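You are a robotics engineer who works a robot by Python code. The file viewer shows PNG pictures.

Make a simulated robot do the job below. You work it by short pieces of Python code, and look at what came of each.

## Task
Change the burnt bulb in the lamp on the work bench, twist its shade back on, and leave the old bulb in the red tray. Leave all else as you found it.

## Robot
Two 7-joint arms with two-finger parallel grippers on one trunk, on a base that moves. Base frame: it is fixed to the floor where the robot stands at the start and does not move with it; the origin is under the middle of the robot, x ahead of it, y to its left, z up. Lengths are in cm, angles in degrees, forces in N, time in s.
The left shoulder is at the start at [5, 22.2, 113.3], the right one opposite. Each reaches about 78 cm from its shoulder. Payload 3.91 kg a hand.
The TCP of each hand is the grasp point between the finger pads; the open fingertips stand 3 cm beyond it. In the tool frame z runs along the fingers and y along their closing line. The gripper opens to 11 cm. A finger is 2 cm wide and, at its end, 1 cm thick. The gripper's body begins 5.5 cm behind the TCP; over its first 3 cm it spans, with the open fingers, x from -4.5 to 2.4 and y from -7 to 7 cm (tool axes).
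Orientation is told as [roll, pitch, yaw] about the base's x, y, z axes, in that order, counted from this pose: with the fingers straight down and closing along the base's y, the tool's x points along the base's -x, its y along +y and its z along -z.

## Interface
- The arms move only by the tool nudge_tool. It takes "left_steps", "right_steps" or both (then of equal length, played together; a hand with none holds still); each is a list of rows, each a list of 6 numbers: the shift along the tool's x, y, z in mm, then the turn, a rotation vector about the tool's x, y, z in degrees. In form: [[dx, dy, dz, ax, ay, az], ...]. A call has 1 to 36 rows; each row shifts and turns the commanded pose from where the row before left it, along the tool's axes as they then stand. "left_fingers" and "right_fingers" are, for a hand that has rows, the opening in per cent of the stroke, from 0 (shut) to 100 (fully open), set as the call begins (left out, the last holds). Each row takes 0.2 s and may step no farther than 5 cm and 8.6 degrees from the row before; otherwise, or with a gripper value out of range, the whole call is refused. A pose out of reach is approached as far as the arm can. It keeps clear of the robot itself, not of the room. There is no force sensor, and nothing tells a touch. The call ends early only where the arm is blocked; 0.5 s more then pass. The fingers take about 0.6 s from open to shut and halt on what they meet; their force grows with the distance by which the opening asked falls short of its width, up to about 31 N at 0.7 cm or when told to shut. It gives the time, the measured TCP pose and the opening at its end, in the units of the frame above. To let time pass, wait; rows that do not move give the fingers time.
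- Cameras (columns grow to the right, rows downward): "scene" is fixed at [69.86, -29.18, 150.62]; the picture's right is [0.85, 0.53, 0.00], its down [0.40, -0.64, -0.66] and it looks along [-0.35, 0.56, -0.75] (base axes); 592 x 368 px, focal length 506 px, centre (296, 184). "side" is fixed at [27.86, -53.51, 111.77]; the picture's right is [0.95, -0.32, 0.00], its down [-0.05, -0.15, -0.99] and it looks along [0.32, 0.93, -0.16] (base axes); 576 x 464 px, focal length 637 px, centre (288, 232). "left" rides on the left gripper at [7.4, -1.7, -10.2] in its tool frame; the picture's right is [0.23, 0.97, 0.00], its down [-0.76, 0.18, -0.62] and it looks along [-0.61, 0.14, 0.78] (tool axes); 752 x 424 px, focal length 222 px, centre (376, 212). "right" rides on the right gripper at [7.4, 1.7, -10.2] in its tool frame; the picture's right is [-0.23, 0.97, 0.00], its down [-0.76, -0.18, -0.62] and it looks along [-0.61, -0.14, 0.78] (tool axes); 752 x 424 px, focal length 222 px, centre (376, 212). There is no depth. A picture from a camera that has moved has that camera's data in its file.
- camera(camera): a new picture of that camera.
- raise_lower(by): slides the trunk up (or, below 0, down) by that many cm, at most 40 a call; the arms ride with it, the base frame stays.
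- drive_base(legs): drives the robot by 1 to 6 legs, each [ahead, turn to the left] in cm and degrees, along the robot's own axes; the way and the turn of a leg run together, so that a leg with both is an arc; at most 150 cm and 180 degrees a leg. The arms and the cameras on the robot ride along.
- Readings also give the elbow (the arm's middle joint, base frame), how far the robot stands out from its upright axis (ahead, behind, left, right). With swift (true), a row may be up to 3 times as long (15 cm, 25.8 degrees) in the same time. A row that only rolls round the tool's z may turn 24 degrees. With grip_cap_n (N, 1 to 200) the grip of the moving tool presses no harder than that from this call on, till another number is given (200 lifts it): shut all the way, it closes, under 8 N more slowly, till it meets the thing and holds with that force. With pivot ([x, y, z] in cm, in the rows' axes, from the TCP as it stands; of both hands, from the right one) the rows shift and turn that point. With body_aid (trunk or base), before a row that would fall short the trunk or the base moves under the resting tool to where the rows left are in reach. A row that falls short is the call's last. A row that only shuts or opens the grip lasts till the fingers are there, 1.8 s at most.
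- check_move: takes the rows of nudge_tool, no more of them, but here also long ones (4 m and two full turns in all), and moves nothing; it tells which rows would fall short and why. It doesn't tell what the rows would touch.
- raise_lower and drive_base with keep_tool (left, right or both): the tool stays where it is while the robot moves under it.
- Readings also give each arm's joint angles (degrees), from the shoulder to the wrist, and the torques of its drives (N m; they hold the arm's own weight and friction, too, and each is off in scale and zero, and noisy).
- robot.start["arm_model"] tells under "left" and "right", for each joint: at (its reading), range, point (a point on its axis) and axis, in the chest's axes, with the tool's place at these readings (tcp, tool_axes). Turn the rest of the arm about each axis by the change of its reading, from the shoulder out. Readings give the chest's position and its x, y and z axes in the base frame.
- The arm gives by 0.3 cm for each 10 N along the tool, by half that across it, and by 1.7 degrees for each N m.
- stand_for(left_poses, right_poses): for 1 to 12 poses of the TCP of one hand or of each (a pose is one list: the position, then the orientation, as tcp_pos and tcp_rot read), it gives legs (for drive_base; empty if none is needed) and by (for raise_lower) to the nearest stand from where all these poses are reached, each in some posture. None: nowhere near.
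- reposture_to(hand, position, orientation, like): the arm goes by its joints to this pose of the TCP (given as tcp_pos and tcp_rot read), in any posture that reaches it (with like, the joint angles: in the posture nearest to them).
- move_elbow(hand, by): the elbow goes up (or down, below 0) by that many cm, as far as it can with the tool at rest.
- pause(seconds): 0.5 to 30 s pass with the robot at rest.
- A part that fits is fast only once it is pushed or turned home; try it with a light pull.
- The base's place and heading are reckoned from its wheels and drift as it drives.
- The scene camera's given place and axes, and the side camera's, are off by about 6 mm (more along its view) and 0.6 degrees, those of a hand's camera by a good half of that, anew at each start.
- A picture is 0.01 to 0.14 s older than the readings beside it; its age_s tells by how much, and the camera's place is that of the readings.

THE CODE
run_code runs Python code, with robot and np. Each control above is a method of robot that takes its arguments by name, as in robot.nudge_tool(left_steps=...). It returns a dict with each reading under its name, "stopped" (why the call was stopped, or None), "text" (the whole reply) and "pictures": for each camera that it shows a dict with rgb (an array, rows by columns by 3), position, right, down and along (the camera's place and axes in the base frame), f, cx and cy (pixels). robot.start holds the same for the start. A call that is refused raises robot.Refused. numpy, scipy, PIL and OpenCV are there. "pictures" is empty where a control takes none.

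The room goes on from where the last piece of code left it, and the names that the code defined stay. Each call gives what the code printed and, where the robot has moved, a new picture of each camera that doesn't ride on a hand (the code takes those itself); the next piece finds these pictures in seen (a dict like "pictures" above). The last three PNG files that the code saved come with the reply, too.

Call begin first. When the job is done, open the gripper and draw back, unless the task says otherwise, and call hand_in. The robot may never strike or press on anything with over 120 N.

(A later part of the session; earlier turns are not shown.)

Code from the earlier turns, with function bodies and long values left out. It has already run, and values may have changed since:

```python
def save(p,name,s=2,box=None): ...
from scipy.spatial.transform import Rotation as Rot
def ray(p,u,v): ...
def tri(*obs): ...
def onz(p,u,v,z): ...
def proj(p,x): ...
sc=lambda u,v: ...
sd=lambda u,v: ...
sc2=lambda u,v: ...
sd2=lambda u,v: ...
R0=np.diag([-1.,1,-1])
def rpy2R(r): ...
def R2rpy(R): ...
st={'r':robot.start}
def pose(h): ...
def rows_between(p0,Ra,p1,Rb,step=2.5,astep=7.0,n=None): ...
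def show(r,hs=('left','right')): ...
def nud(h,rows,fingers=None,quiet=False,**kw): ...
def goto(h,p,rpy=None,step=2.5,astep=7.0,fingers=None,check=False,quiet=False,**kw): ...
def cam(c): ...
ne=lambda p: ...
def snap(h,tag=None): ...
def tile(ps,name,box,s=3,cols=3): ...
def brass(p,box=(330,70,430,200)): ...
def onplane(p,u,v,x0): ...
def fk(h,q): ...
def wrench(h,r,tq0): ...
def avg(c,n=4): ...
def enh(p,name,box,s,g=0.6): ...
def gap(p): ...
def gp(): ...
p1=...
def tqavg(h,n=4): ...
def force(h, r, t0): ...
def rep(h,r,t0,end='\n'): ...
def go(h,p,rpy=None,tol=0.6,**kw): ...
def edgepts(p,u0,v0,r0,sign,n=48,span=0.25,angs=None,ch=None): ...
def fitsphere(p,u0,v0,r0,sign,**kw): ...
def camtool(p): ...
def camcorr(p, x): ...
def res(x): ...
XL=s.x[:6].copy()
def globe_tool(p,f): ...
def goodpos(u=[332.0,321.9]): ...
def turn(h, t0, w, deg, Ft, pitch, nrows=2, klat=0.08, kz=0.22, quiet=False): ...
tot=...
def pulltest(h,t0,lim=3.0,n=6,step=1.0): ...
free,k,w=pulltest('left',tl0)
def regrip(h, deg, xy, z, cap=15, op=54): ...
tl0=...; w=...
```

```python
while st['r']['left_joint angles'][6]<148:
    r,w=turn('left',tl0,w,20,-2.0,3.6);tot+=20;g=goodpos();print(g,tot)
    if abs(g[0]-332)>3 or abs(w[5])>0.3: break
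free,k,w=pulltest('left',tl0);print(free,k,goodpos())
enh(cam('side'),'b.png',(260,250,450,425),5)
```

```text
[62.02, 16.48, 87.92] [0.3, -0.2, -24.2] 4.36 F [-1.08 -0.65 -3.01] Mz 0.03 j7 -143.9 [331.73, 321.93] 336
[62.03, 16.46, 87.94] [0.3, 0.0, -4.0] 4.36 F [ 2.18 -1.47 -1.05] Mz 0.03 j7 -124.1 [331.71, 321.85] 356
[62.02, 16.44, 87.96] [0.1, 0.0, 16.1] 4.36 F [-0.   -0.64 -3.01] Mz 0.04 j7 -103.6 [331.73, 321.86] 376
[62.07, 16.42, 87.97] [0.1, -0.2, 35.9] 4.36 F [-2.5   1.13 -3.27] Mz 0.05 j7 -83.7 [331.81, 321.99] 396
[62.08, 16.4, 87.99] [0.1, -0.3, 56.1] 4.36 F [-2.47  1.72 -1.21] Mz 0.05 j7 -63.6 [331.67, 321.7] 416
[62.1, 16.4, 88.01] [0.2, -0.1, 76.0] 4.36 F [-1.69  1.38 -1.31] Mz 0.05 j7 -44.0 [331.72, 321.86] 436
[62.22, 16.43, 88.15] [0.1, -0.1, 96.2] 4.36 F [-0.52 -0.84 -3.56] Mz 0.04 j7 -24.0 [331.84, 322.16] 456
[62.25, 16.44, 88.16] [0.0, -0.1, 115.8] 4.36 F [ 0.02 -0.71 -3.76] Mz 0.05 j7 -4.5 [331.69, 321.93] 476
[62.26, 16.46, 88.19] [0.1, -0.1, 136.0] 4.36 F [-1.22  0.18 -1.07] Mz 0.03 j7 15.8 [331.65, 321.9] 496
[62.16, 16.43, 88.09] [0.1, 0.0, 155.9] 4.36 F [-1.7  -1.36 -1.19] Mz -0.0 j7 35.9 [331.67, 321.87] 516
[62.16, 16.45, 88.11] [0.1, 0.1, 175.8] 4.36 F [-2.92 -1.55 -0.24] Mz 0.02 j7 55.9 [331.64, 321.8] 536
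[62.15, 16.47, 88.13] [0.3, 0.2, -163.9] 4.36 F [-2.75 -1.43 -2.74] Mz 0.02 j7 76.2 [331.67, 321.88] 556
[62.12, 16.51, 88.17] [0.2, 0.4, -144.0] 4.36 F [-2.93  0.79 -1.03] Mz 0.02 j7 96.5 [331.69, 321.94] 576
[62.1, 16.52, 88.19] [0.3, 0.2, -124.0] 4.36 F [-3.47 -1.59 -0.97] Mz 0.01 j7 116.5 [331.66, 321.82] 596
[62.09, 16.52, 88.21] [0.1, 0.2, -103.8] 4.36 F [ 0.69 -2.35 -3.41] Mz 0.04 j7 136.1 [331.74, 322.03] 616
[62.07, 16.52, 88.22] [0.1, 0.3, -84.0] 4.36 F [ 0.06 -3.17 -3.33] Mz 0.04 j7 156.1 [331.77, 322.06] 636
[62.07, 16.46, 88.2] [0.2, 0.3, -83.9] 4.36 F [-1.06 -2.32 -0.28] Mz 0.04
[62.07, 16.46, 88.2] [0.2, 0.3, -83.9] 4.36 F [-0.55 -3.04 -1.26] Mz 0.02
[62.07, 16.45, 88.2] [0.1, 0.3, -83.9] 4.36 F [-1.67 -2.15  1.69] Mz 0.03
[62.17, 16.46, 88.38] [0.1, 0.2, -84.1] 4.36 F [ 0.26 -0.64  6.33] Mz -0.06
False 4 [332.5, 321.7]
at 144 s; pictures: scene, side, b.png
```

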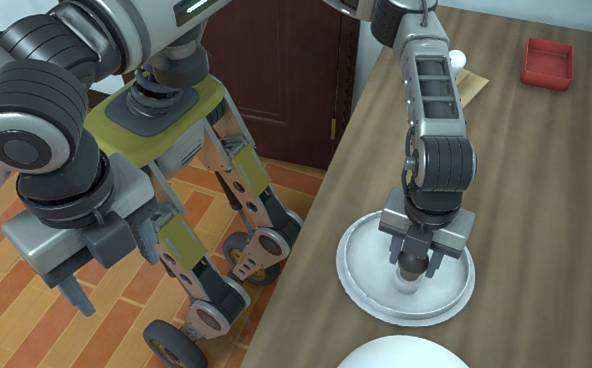

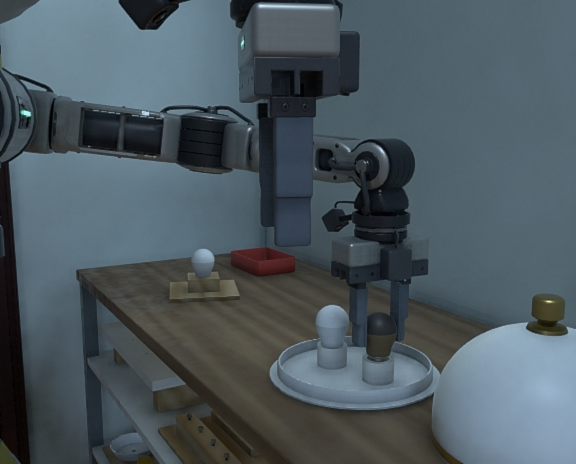

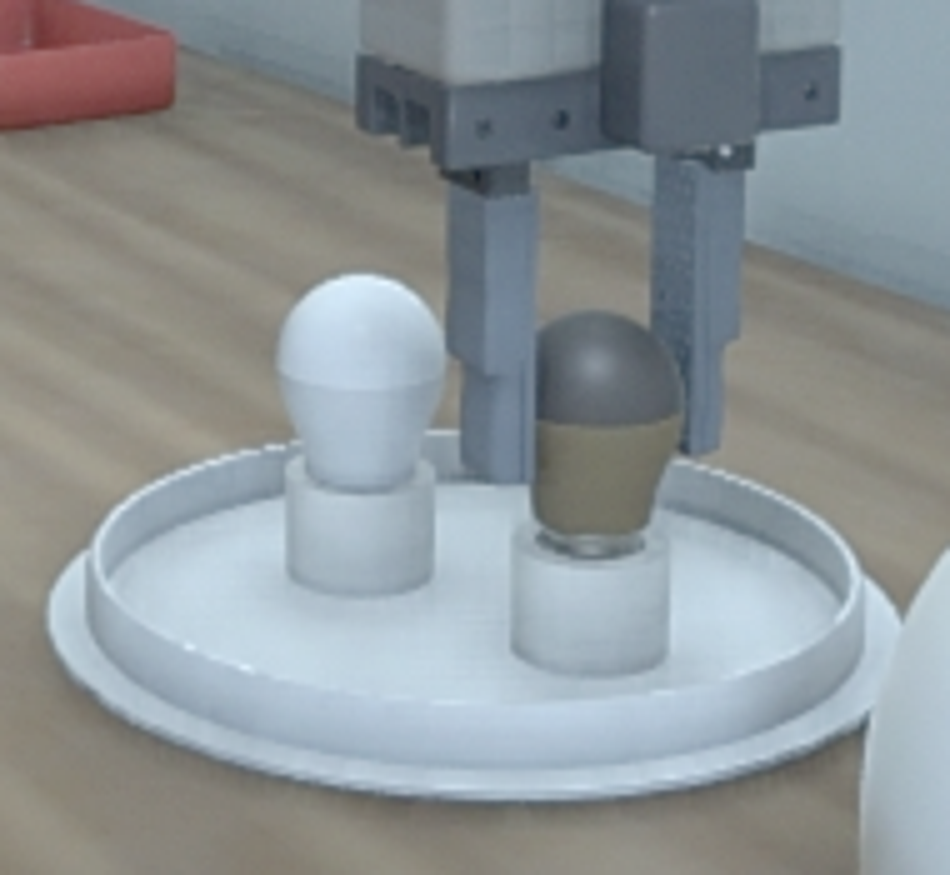

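```python
r=nud('left',[[0,0,1.5,0,0,0]],quiet=True);rep('left',r,tl0)
B=np.array([62.16,16.46])
tl0,w=regrip('left',-320,B,88.28);print(goodpos(),st['r']['left_joint angles'])
for i in range(8):
    r,w=turn('left',tl0,w,20,-1.5,3.6);tot+=20;g=goodpos();print(g,tot)
    if abs(g[0]-332)>3 or abs(w[5])>0.3: break
free,k,w=pulltest('left',tl0,lim=2.5);print(free,k,goodpos())
enh(cam('side'),'b.png',(260,250,450,425),5)
```

```text
[62.18, 16.46, 88.39] [0.1, 0.2, -84.1] 4.36 F [ 0.04 -1.19  3.62] Mz -0.07
[62.03, 16.42, 88.1] [0.1, 0.2, -44.2] 4.27 F [-0.11  0.06 -0.23] Mz -0.02
[332.61, 322.21] [84.9, -5.1, -94.8, 53.5, -91.7, 83.7, -164.0]
[62.02, 16.38, 88.12] [0.2, 0.3, -24.2] 4.27 F [ 2.54 -1.68  0.  ] Mz 0.02 j7 -144.3 [332.59, 322.15] 656
[62.16, 16.33, 88.14] [0.2, 0.3, -3.9] 4.27 F [ 2.03 -1.46  0.09] Mz 0.05 j7 -124.0 [332.6, 322.06] 676
[62.16, 16.3, 88.16] [0.0, 0.2, 16.1] 4.27 F [-2.07  1.65 -2.43] Mz 0.02 j7 -103.8 [332.63, 322.19] 696
[62.14, 16.39, 88.32] [0.1, 0.3, 35.8] 4.27 F [ 0.02  2.17 -2.58] Mz 0.06 j7 -84.3 [332.66, 322.2] 716
[62.25, 16.29, 88.35] [0.4, 0.1, 56.0] 4.27 F [ 0.61  1.14 -3.01] Mz 0.01 j7 -64.4 [332.71, 322.35] 736
[62.27, 16.3, 88.35] [0.4, 0.2, 76.0] 4.27 F [-0.72  2.61 -3.69] Mz -0.0 j7 -44.5 [332.79, 322.51] 756
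[62.25, 16.33, 88.35] [0.2, 0.0, 95.9] 4.27 F [-1.52  2.36 -0.96] Mz 0.01 j7 -24.3 [332.33, 322.15] 776
[62.28, 16.27, 88.3] [0.1, 0.2, 115.9] 4.27 F [-2.23  2.16 -0.22] Mz 0.0 j7 -4.1 [332.21, 322.11] 796
[62.28, 16.26, 88.31] [0.2, 0.1, 116.1] 4.27 F [-2.2   2.23  1.54] Mz 0.02
[62.15, 16.37, 88.36] [0.1, 0.0, 116.1] 4.27 F [-3.29  1.88  1.16] Mz 0.01
[62.24, 16.26, 88.61] [0.2, -0.2, 116.0] 4.27 F [-0.77 -0.33  1.38] Mz -0.03
[62.05, 16.3, 88.74] [0.2, -0.1, 116.0] 4.27 F [-1.09  0.32  0.97] Mz -0.01
[62.01, 16.39, 88.92] [0.2, -0.2, 115.8] 4.27 F [-0.86  0.79  0.96] Mz -0.03
[62.12, 16.42, 88.93] [0.2, -0.2, 115.9] 4.27 F [-0.08  0.32  1.73] Mz -0.03
True 6 [331.96, 322.1]
at 161 s; pictures: scene, side, b.png
```

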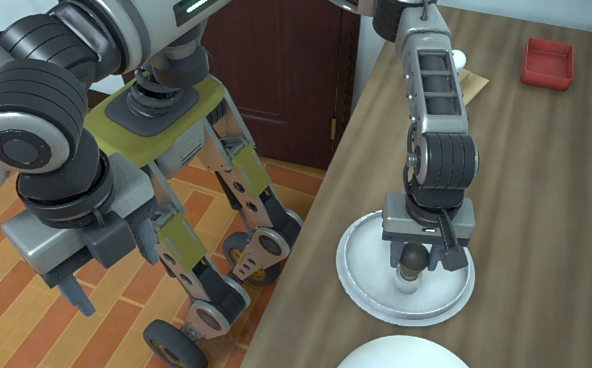

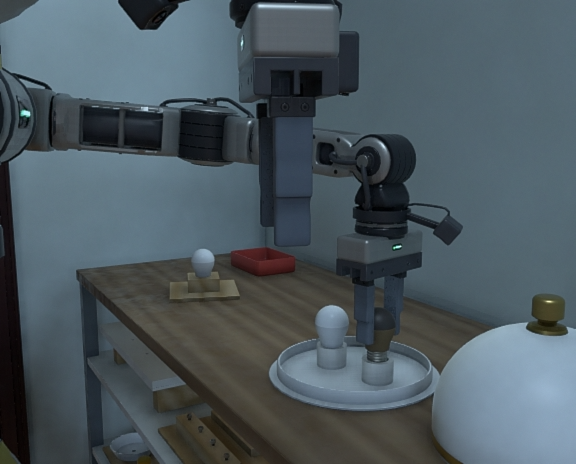

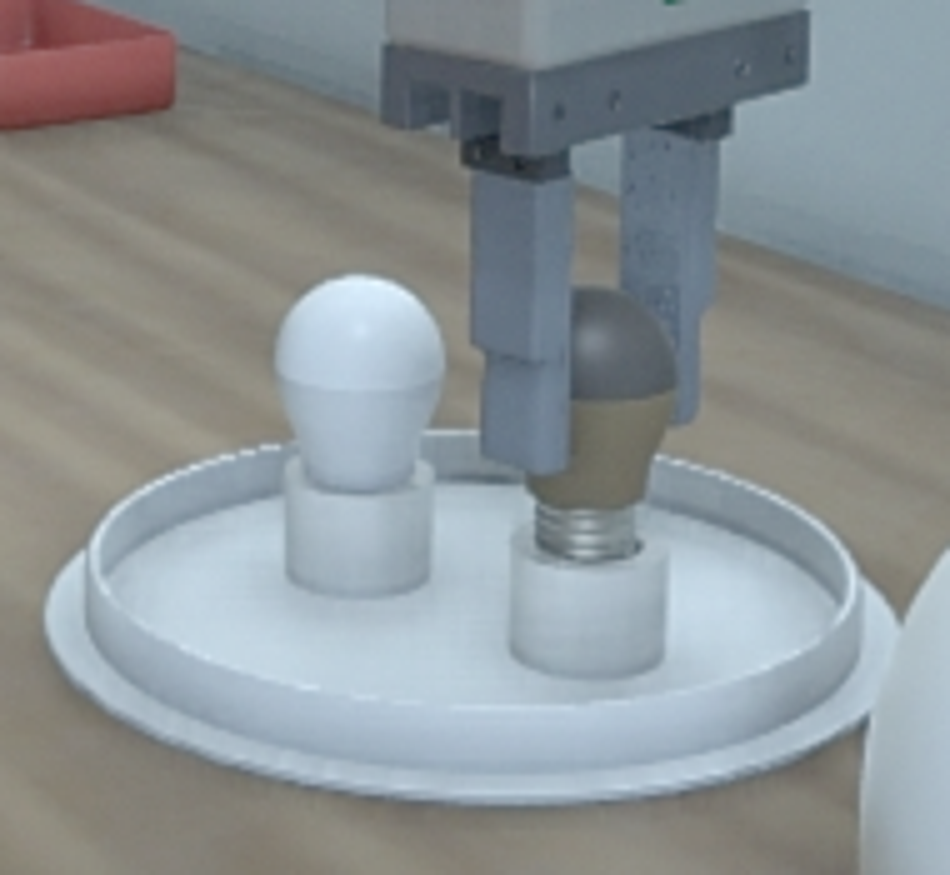

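```python
for i in range(4):
    r=nud('left',[[0,0,-2.5,0,0,0]]*2,quiet=True);w=rep('left',r,tl0)
    if w[2]>4: raise RuntimeError('holds')
enh(cam('side'),'a.png',(290,250,450,410),6)
OLDUP=snap('left');print(globe_tool(OLDUP,fitsphere(OLDUP,372,187,35,0,angs=list(range(-150,-30,5))+list(range(40,140,5)))))
save(OLDUP,'c.png',4,(266,70,486,260))
go('left',[62.1,16.4,101],None,step=1.5)
go('left',[56,45,102],[0,0,60],step=2.5)
save(snap('left'),'b.png',1.5)
```

```text
[62.09, 16.24, 89.53] [0.2, -0.3, 115.9] 4.27 F [-0.75  0.57  0.9 ] Mz 0.03
[62.01, 16.3, 89.99] [0.2, -0.2, 115.9] 4.27 F [-0.01  0.47  1.52] Mz -0.04
[62.15, 16.44, 90.39] [0.2, -0.2, 115.9] 4.27 F [0.48 0.26 1.1 ] Mz -0.03
[62.25, 16.38, 90.98] [0.2, -0.2, 115.9] 4.27 F [-0.41  0.56  0.93] Mz 0.0
[-0.05 -0.02  1.2 ]
t 166.0 stopped None
  left [61.74, 16.27, 100.71] [0.2, -0.3, 115.8] w 4.27 q [96.5, -5.0, -87.2, 53.8, -85.8, 95.9, -3.7] tq [22.63, 0.5, 3.49, -0.66, 0.01, 0.09, -0.08] el [46.32, 40.38, 116.99]
t 168.8 stopped None
  left [56.44, 44.91, 102.35] [0.0, -0.3, 60.0] w 4.27 q [93.0, 49.9, -79.6, 101.8, -85.7, 102.1, -66.1] tq [18.38, -0.78, 4.07, -0.6, -0.09, 0.13, 0.0] el [37.87, 66.46, 115.31]
at 169 s; pictures: scene, side, a.png, c.png, b.png
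```

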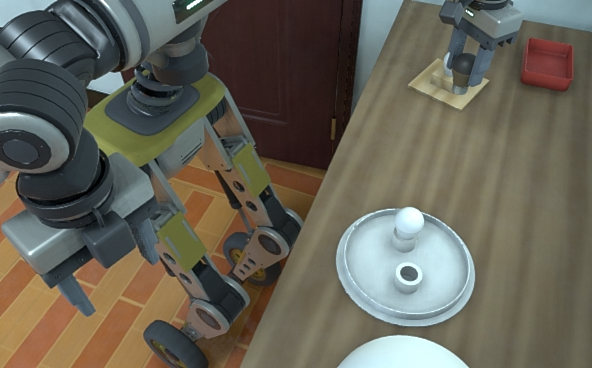

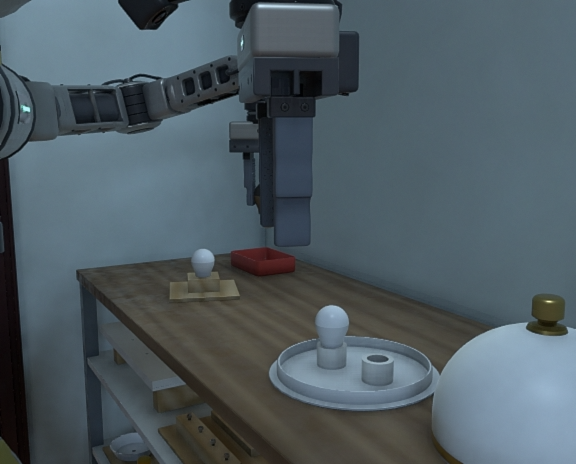

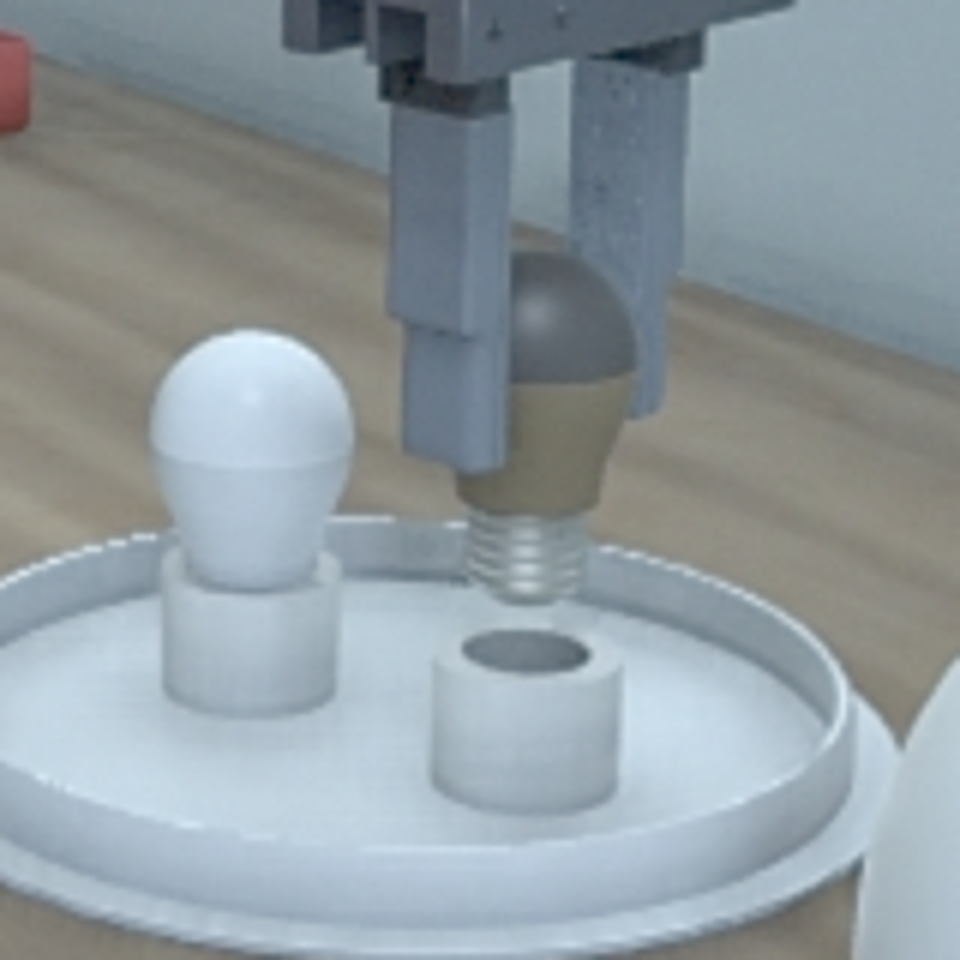

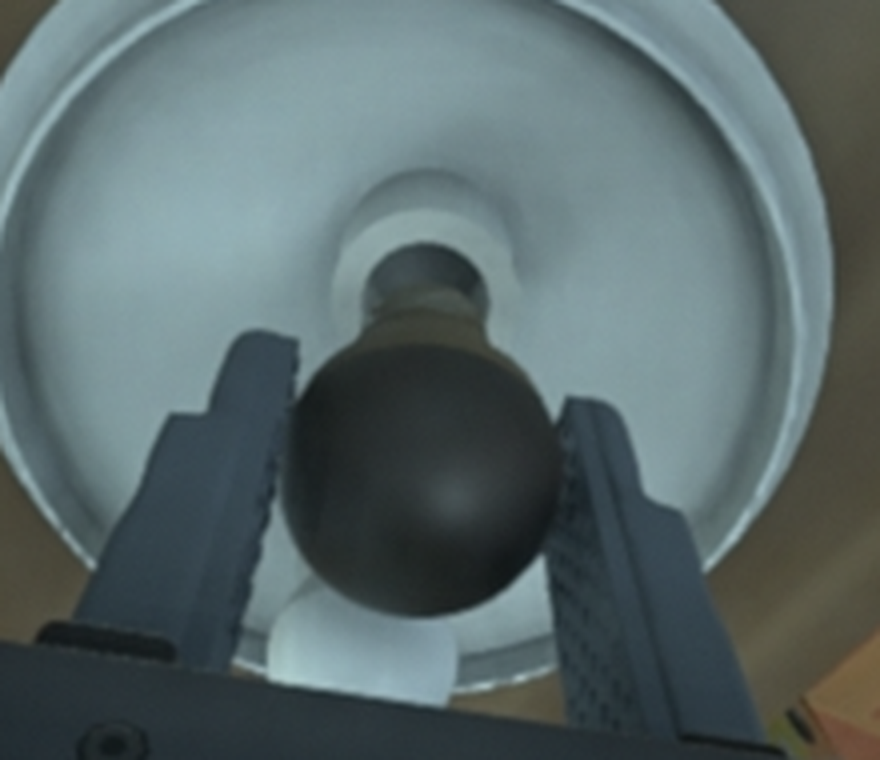

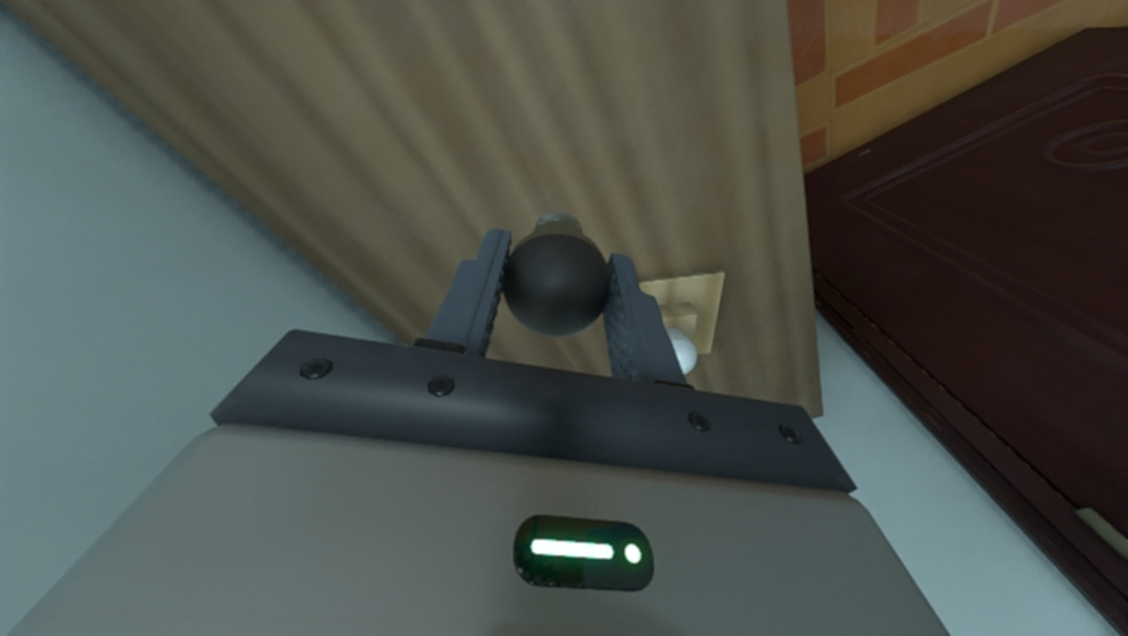

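```python
go('left',[57,76,102],[0,0,30],step=2.5)
p1=camcorr(snap('left'),XL);save(p1,'a.png',1.5)
r=nud('left',[[0,0,0,0,0,-15]]*12)
p2=camcorr(snap('left'),XL);save(p2,'b.png',1.5)
```

```text
t 171.9 stopped None
  left [56.72, 76.12, 101.44] [-0.2, -0.2, 30.2] w 4.27 q [90.1, 72.0, -76.2, 68.6, -95.0, 102.7, -152.5] tq [14.01, -0.69, 3.63, 0.45, -0.07, 0.02, 0.0] el [28.64, 72.92, 114.44]
Traceback (most recent call last):
  File "code36", line 2, in <module>
    go('left',[57,76,102],[0,0,30],step=2.5)
    ~~^^^^^^^^^^^^^^^^^^^^^^^^^^^^^^^^^^^^^^
  File "code25", line 6, in go
    if r['stopped'] or e>tol: raise RuntimeError('short by %.2f: %s'%(e,r['text'][:300]))
                              ^^^^^^^^^^^^^^^^^^^^^^^^^^^^^^^^^^^^^^^^^^^^^^^^^^^^^^^^^^^
RuntimeError: short by 0.64: time_s: 171.9
left_tcp_pos: [56.72, 76.12, 101.44]
left_tcp_rot: [-0.2, -0.2, 30.2]
left_gripper_width: 4.27
left_joint angles: [90.1, 72.0, -76.2, 68.6, -95.0, 102.7, -152.5]
left_joint torques: [14.01, -0.69, 3.63, 0.45, -0.07, 0.02, 0.0]
left_elbow: [28.64, 72.92, 114.44]
right_tcp_pos: [39.82, -
at 172 s; pictures: scene, side
```

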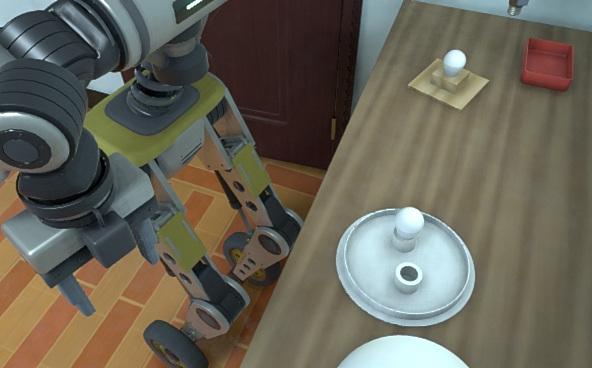

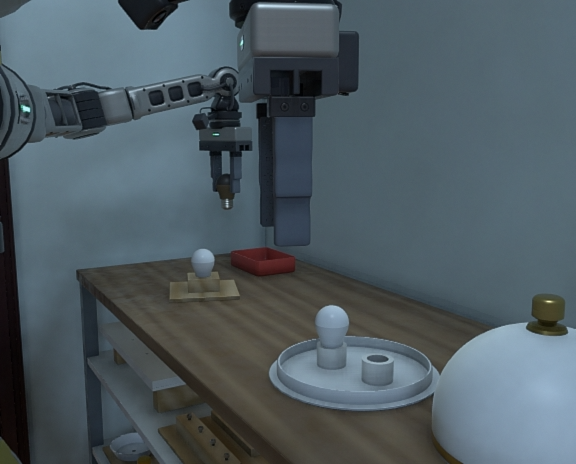

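```python
r=nud('left',[[0,0,0,0,0,-15]]*6)
p1=camcorr(snap('left'),XL);save(p1,'a.png',1.5)
r=nud('left',[[0,0,0,0,0,-15]]*7)
p2=camcorr(snap('left'),XL);save(p2,'b.png',1.5)
```

```text
t 173.5 stopped None
  left [56.77, 76.2, 101.56] [0.1, 0.0, 120.0] w 4.27 q [88.5, 71.7, -74.2, 68.3, -95.8, 103.1, -62.8] tq [13.98, 0.3, 3.79, 0.74, 0.0, 0.01, -0.07] el [28.64, 73.24, 114.34]
t 175.3 stopped None
  left [56.83, 76.15, 101.63] [0.2, 0.0, -135.0] w 4.27 q [85.3, 71.3, -69.5, 68.1, -97.4, 104.1, 42.0] tq [14.15, 1.23, 3.92, 0.59, -0.04, 0.07, -0.07] el [28.84, 72.62, 113.95]
at 175 s; pictures: scene, side, a.png, b.png
```

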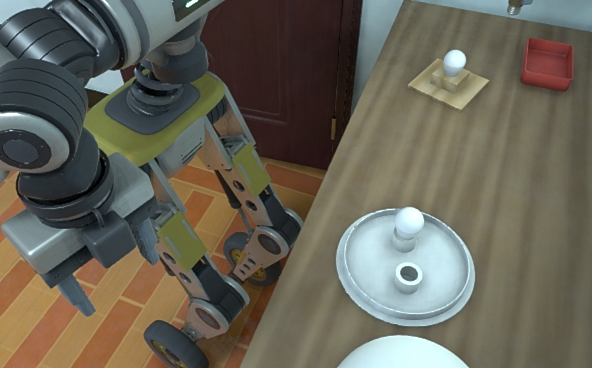

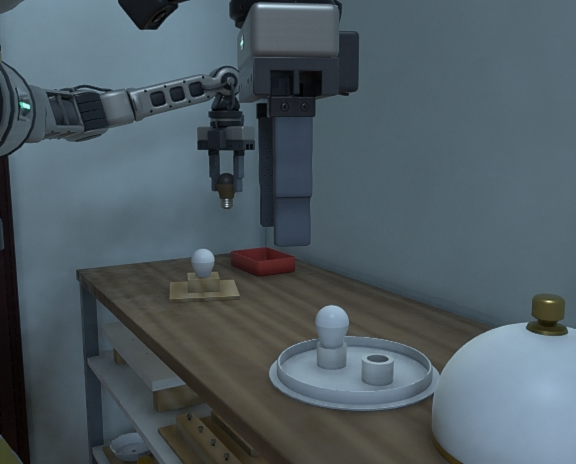

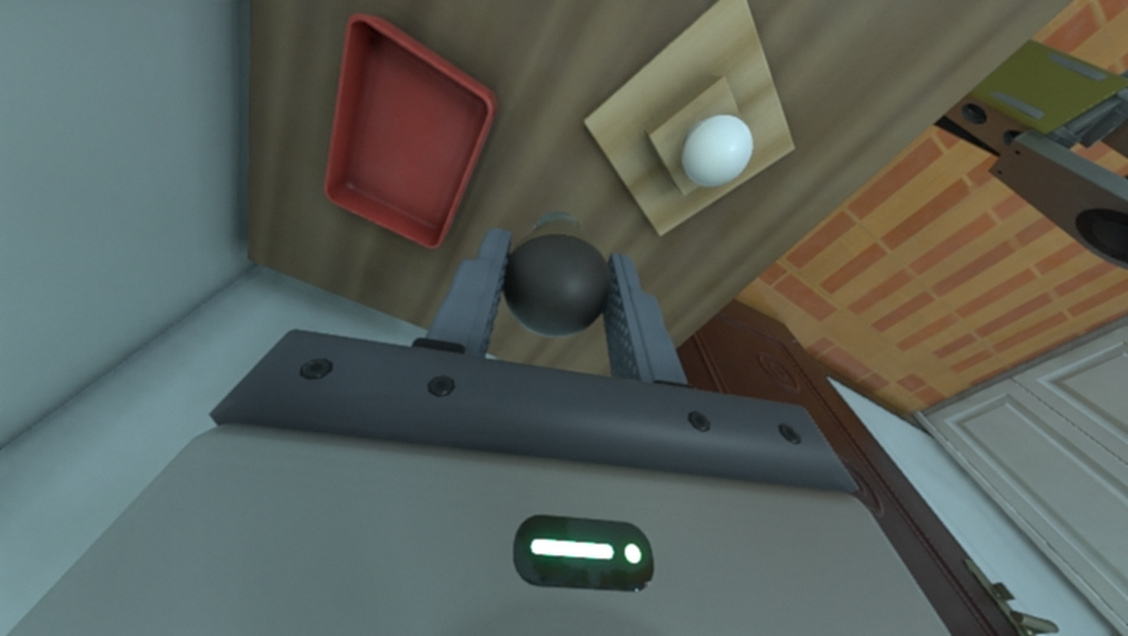

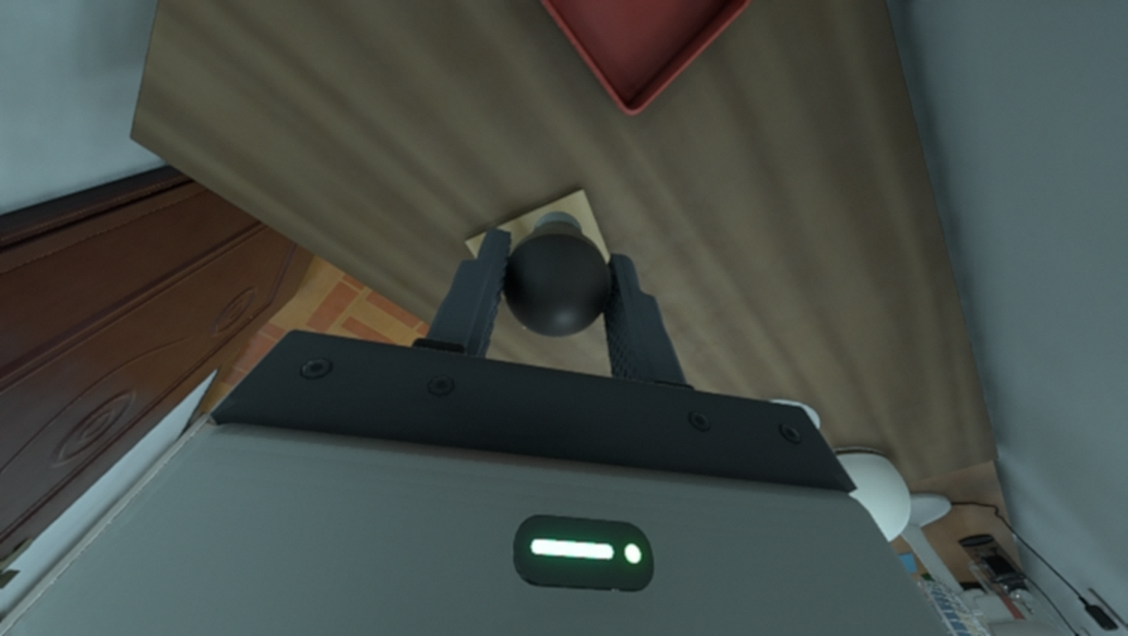

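```python
cs=[onz(p1,u/1.5,v/1.5,83.8) for u,v in [(351,10),(499,97),(436,251),(322,194)]]
print(cs,onz(p2,632/1.5,118/1.5,83.8),tri((p1,499/1.5,97/1.5),(p2,632/1.5,118/1.5)))
TC=np.mean(cs,0);print(TC)
print('spare',onz(p1,717/1.5,150/1.5,86.7))
def tiltR(az,th): return (Rot.from_euler('z',az,degrees=True)*Rot.from_euler('y',-th,degrees=True)*Rot.from_euler('z',180,degrees=True)).as_matrix()@R0
def path_check(h,poses,step=4,astep=8):
    p0,Ra=pose(h);rows=[]
    for p,R in poses:
        rows+=rows_between(p0,Ra,np.array(p,float),R,step,astep);p0,Ra=np.array(p,float),R
    return len(rows),robot.check_move(**{h+'_steps':rows[:36]})['text']
for az,th in [(70,50),(80,50),(60,50),(90,50)]:
    d=np.array([np.cos(np.radians(az)),np.sin(np.radians(az)),0]);P=TC-d*2.3;P[2]=83.6
    print(az,th,P,R2rpy(tiltR(az,th)).round(1),path_check('left',[(P+[0,0,12],tiltR(az,th)),(P,tiltR(az,th))]))
```

```text
[array([72.42, 78.24, 83.8 ]), array([63.  , 75.63, 83.8 ]), array([60.12, 89.52, 83.8 ]), array([69.77, 91.3 , 83.8 ])] [63.12 76.26 83.8 ] (array([63.16, 75.92, 82.24]), [0.08, 0.08])
[66.3275 83.6725 83.8   ]
spare [49.93 67.25 86.7 ]
70 50 [65.54085367 81.51120697 83.6       ] [  -0.   50. -110.] (10, 'every row is in reach')
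80 50 [65.92810919 81.40744217 83.6       ] [   0.   50. -100.] (11, 'every row is in reach')
60 50 [65.1775     81.68064157 83.6       ] [   0.   50. -120.] (10, 'every row is in reach')
90 50 [66.3275 81.3725 83.6   ] [  0.  50. -90.] (12, 'every row is in reach')
at 175 s; pictures: scene, side
```

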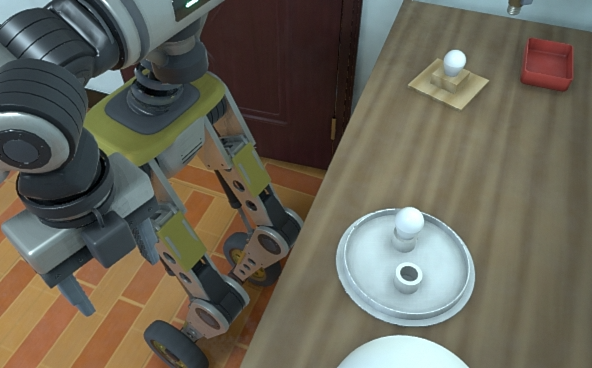

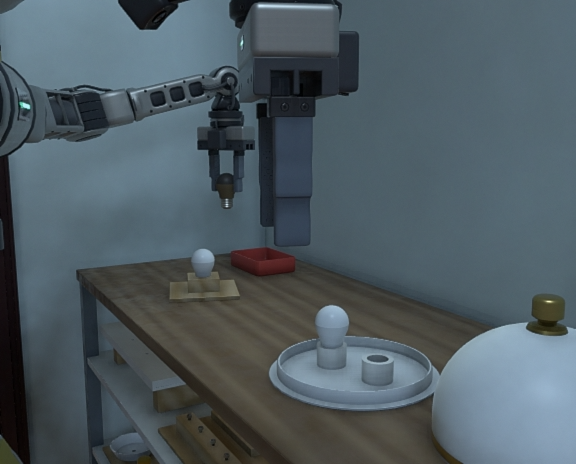

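```python
az=85;Rt=tiltR(az,45);dv=np.array([np.cos(np.radians(az)),np.sin(np.radians(az)),0])
def go(h,p,rpy=None,tol=1.0,**kw):
    r=goto(h,p,rpy,**kw)
    e=np.linalg.norm(np.array(r[h+'_tcp_pos'])-np.array(p))
    if r['stopped'] or e>tol: raise RuntimeError('short by %.2f: %s'%(e,r['text'][:300]))
    return r
P=TC-dv*0.9;P[2]=97
go('left',P,R2rpy(Rt),step=2,astep=6)
P[2]=89;go('left',P,R2rpy(Rt),step=1.5)
p1=camcorr(snap('left'),XL);save(p1,'a.png',1.5)
print(proj(p1,[TC[0],TC[1],80.3])*1.5,[(proj(p1,c)*1.5).round() for c in cs])
enh(cam('side'),'b.png',(170,170,320,310),6)
```

```text
t 177.8 stopped None
  left [66.1, 82.83, 97.24] [0.2, 45.0, -94.9] w 4.27 q [81.4, 54.8, -79.6, 55.4, -140.9, 87.3, 87.6] tq [18.35, 1.48, 3.03, 0.56, -0.55, 0.0, -0.04] el [36.28, 68.35, 111.13]
t 179.5 stopped None
  left [66.22, 82.66, 88.8] [0.1, 45.0, -95.0] w 4.27 q [72.4, 51.2, -80.6, 49.6, -141.4, 78.5, 93.5] tq [19.21, 3.56, 2.71, 0.44, -0.48, 0.04, -0.01] el [36.7, 67.09, 107.25]
[539.39539959 299.98768456] [array([649., 400.]), array([465., 445.]), array([436., 168.]), array([616., 166.])]
at 179 s; pictures: scene, side, a.png, b.png
```

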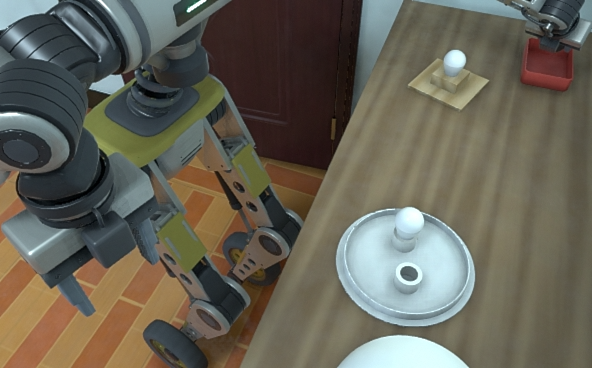

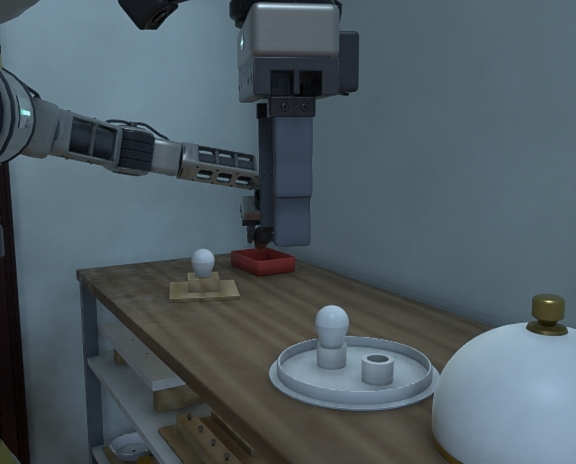

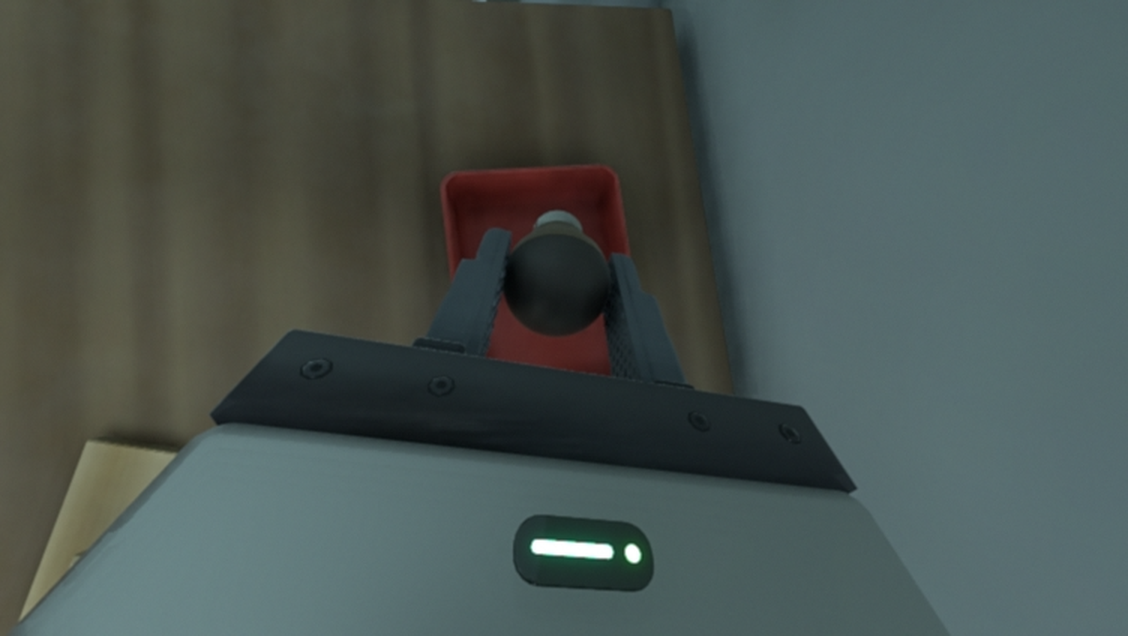

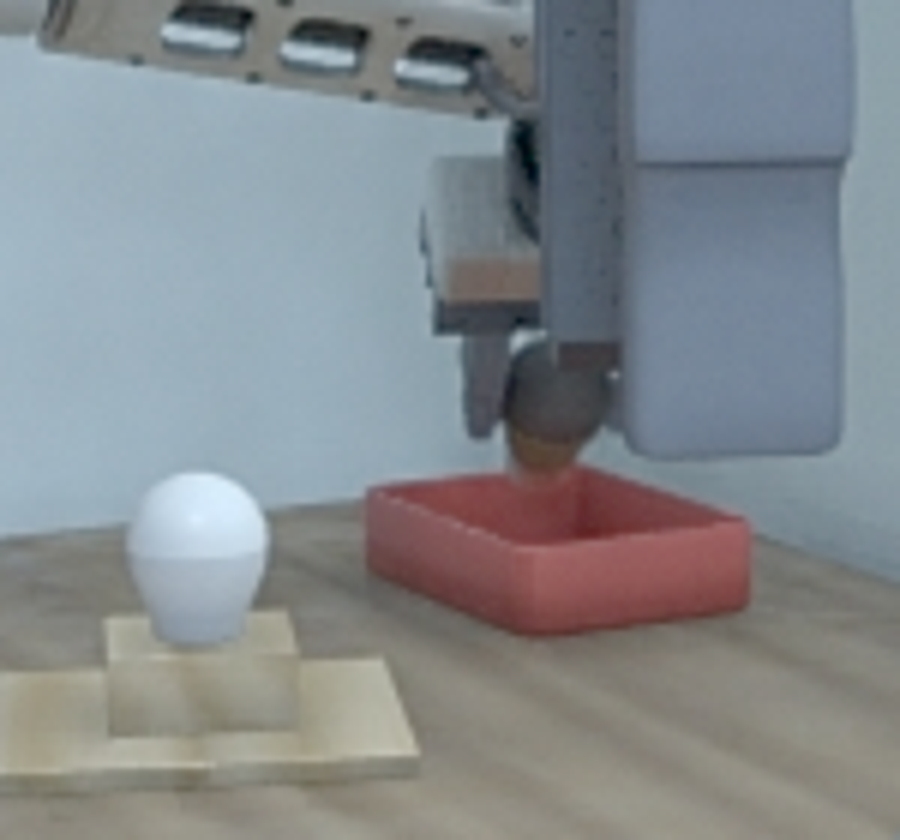

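```python
az=93;Rt=tiltR(az,45);dv=np.array([np.cos(np.radians(az)),np.sin(np.radians(az)),0])
P=TC-dv*1.0+[-0.1,0,0];P[2]=86.4
go('left',P,R2rpy(Rt),step=0.8,astep=3)
t0=tqavg('left',3)
def mv(h,d,n=1,**kw):
    p0,R=pose(h);dd=R.T@np.array(d,float)*10/n
    return nud(h,[[float(x) for x in dd]+[0,0,0]]*n,quiet=True,**kw)
hp=[]
r=mv('left',[0,0,-0.3],fingers=0,grip_cap_n=7);rep('left',r,t0)
for i in range(7):
    z=st['r']['left_tcp_pos'][2]
    if z<84.15: break
    back=0.0 if z>85.7 else 0.2
    r=mv('left',-dv*back+[0,0,-0.3]);w=rep('left',r,t0);hp.append(cam('left'))
    if w[2]<-6: break
tile(hp,'a.png',(280,70,470,260),2,4)
```

```text
t 180.6 stopped None
  left [66.36, 82.87, 86.46] [-0.7, 44.9, -87.4] w 4.27 q [71.9, 42.1, -80.4, 32.9, -141.1, 77.6, 95.0] tq [21.7, 3.08, 1.74, 0.16, -0.53, 0.07, -0.06] el [39.83, 63.37, 106.38]
[66.28, 82.74, 86.19] [-0.7, 44.9, -87.4] 4.32 F [ 0.63 -0.03 -0.35] Mz 0.08
[66.35, 82.78, 85.72] [-0.7, 44.9, -87.4] 4.32 F [ 1.44  0.77 -1.46] Mz 0.15
[66.28, 82.68, 85.63] [-0.6, 45.0, -87.3] 4.32 F [ 0.85  0.55 -4.11] Mz 0.05
[66.33, 82.51, 85.49] [-0.5, 45.2, -87.3] 4.32 F [ 0.97  1.62 -5.01] Mz 0.12
[66.4, 82.23, 85.16] [-0.5, 45.1, -87.4] 4.3 F [ 0.99  1.74 -4.91] Mz 0.08
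[66.18, 82.13, 84.61] [-0.6, 45.0, -87.4] 4.28 F [ 0.74  1.03 -4.16] Mz 0.08
[66.46, 82.0, 84.45] [-0.6, 45.0, -87.4] 4.31 F [-0.52 -0.02 -2.7 ] Mz -0.11
[66.3, 81.75, 83.96] [-0.5, 45.0, -87.4] 4.3 F [ 1.01  1.76 -4.05] Mz 0.17
at 187 s; pictures: scene, side, a.png
```

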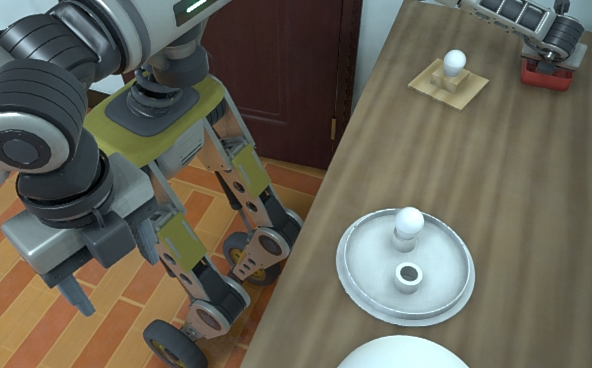

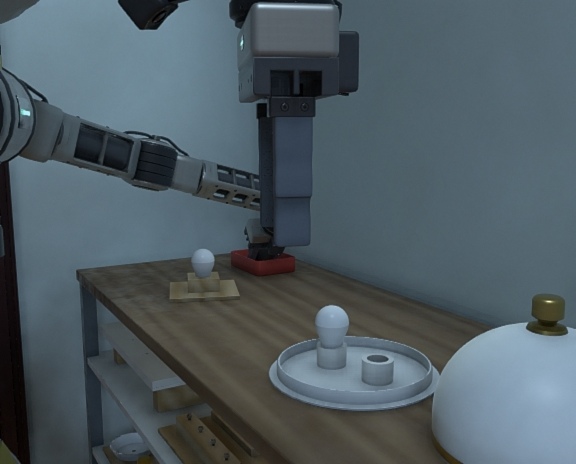

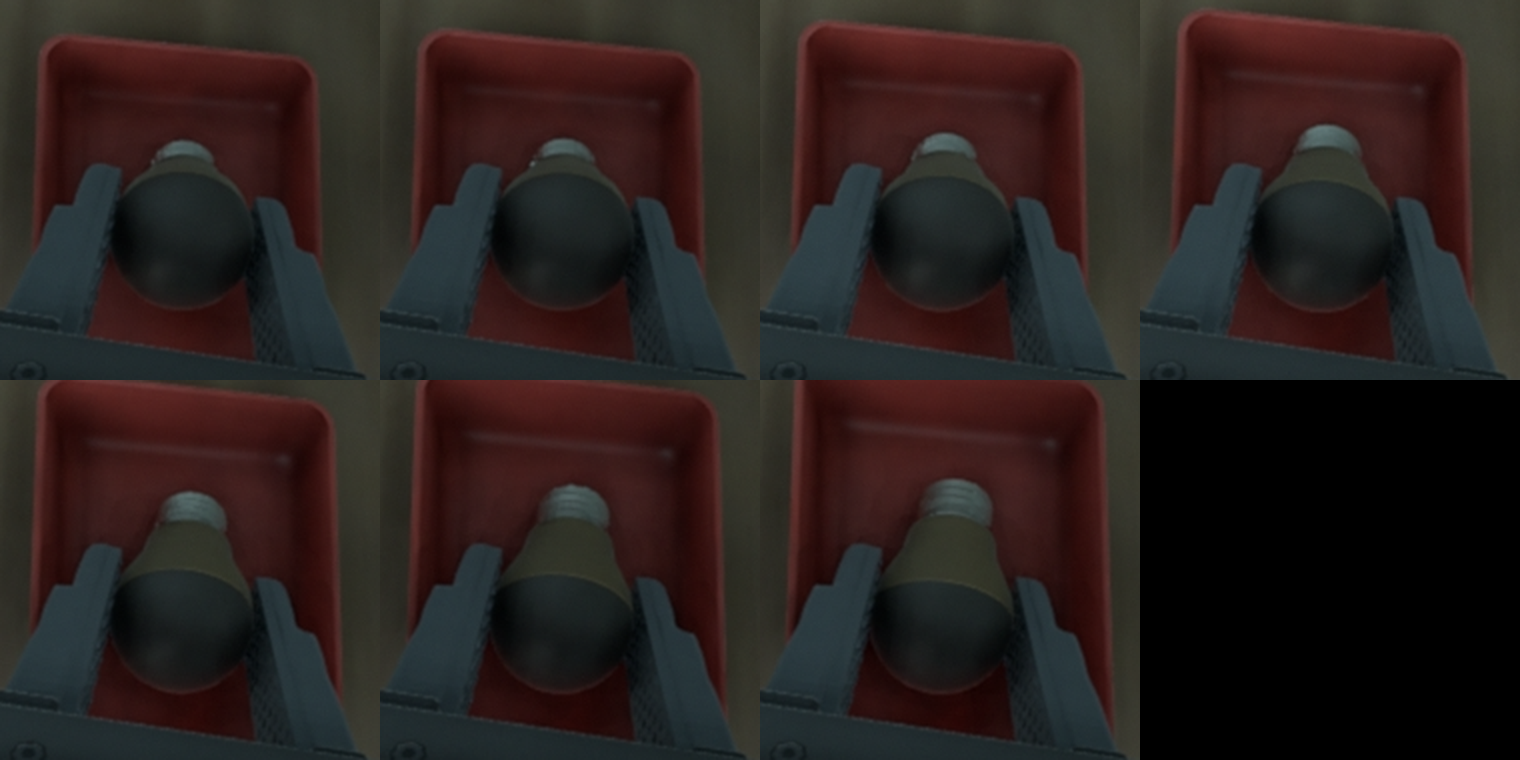

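```python
r=nud('left',[[0,0,0,0,0,0]]*4,fingers=47)
pa=cam('left')
r=mv('left',-dv*1.5+[0,0,5],n=5)
r=mv('left',-dv*2+[0,0,7],n=4);show(r,('left',))
pb=cam('left')
tile([pa,pb],'a.png',(256,40,496,280),3,2)
```

```text
t 187.7 stopped None
  left [66.29, 81.9, 83.97] [-0.5, 45.0, -87.4] w 5.21 q [69.5, 40.1, -80.7, 31.4, -141.3, 76.0, 97.4] tq [21.29, 3.6, 1.52, 0.04, -0.49, 0.13, -0.06] el [39.76, 62.56, 105.38]
t 190.3 stopped None
  left [66.46, 78.33, 96.22] [-0.5, 45.0, -87.4] w 5.21 q [80.5, 48.6, -79.5, 53.7, -141.6, 95.9, 96.7] tq [20.65, 1.7, 2.91, 0.57, -0.5, 0.16, -0.1] el [38.41, 65.98, 110.36]
at 190 s; pictures: scene, side, a.png
```

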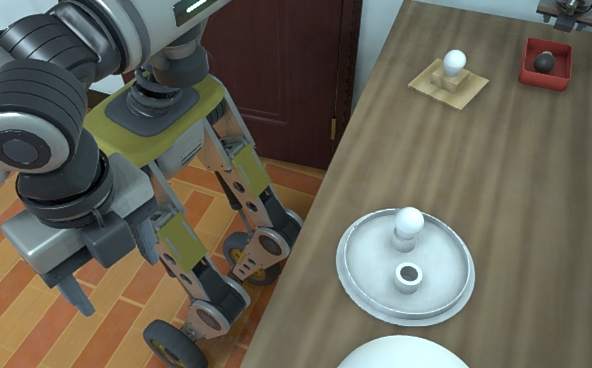

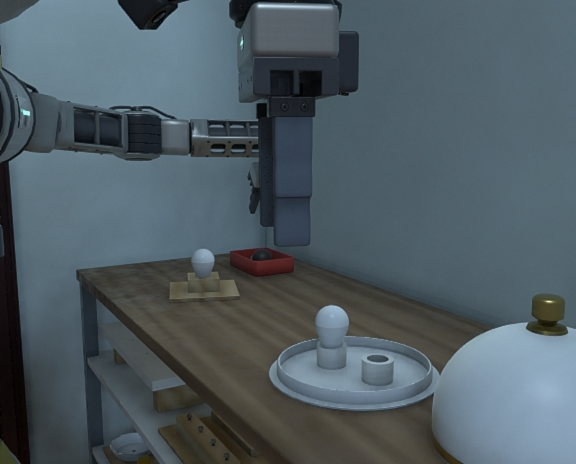

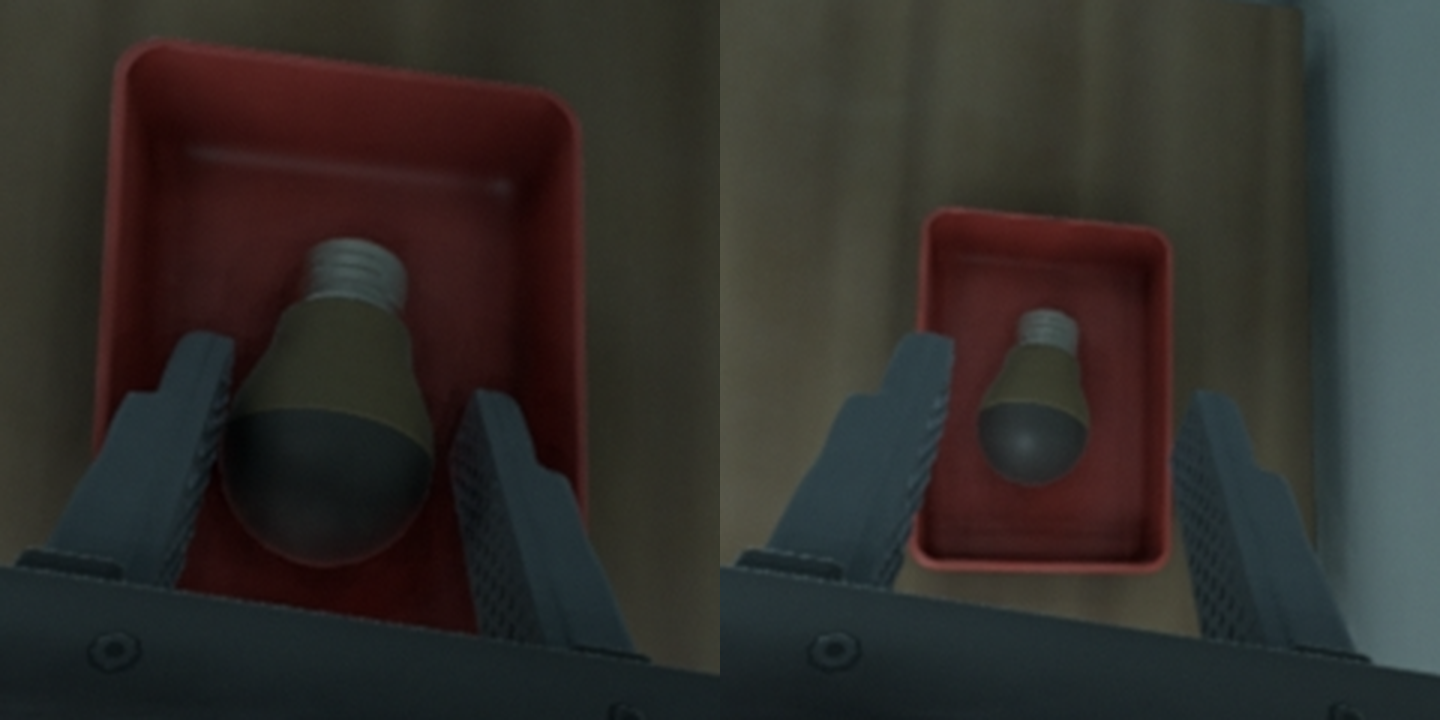

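```python
go('left',[54,70,101],[0,0,-135],step=2,astep=6,fingers=62)
go('left',[49.9,67.25,94.3],[0,0,-135],step=1.5)
views=[snap('left')]
for i in range(2):
    r=nud('left',[[0,0,0,0,0,15]]*6,quiet=True)
    views.append(snap('left'))
tile(views,'a.png',(276,50,476,250),2.5,3)
obs=[]
for v in views:
    f=fitsphere(v,372.6,144.8,25,-1,span=0.35);f=fitsphere(v,f[0],f[1],25,-1);g=globe_tool(v,f)
    print(np.round(f,3),g,(v['tcp']+v['R']@g).round(2));obs.append((camcorr(v,XL),f[0],f[1]))
print(tri(*obs))
```

```text
t 193.0 stopped None
  left [53.96, 69.98, 100.87] [0.2, 0.0, -135.0] w 6.8 q [79.4, 76.4, -64.7, 87.9, -93.0, 104.7, 56.8] tq [12.42, 1.72, 4.07, 0.06, 0.0, 0.12, -0.07] el [26.35, 73.55, 112.39]
t 194.5 stopped None
  left [49.95, 67.1, 94.43] [0.2, 0.1, -134.9] w 6.8 q [69.8, 84.7, -68.4, 103.1, -91.4, 91.7, 64.4] tq [10.13, 3.73, 4.3, -0.36, 0.0, 0.04, -0.07] el [22.01, 74.77, 112.41]
[3.6830e+02 1.4416e+02 1.1400e-01 1.3500e-01] [ 0.14 -0.39  7.5 ] [49.8  67.47 86.93]
[3.71955e+02 1.47700e+02 1.13000e-01 1.29000e-01] [-0.11 -0.02  7.55] [49.87 67.38 86.66]
[3.75474e+02 1.46054e+02 1.15000e-01 1.55000e-01] [0.17 0.21 7.36] [49.7  67.23 86.82]
(array([49.73, 67.33, 86.48]), [0.03, 0.1, 0.1])
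at 198 s; pictures: scene, side, a.png
```

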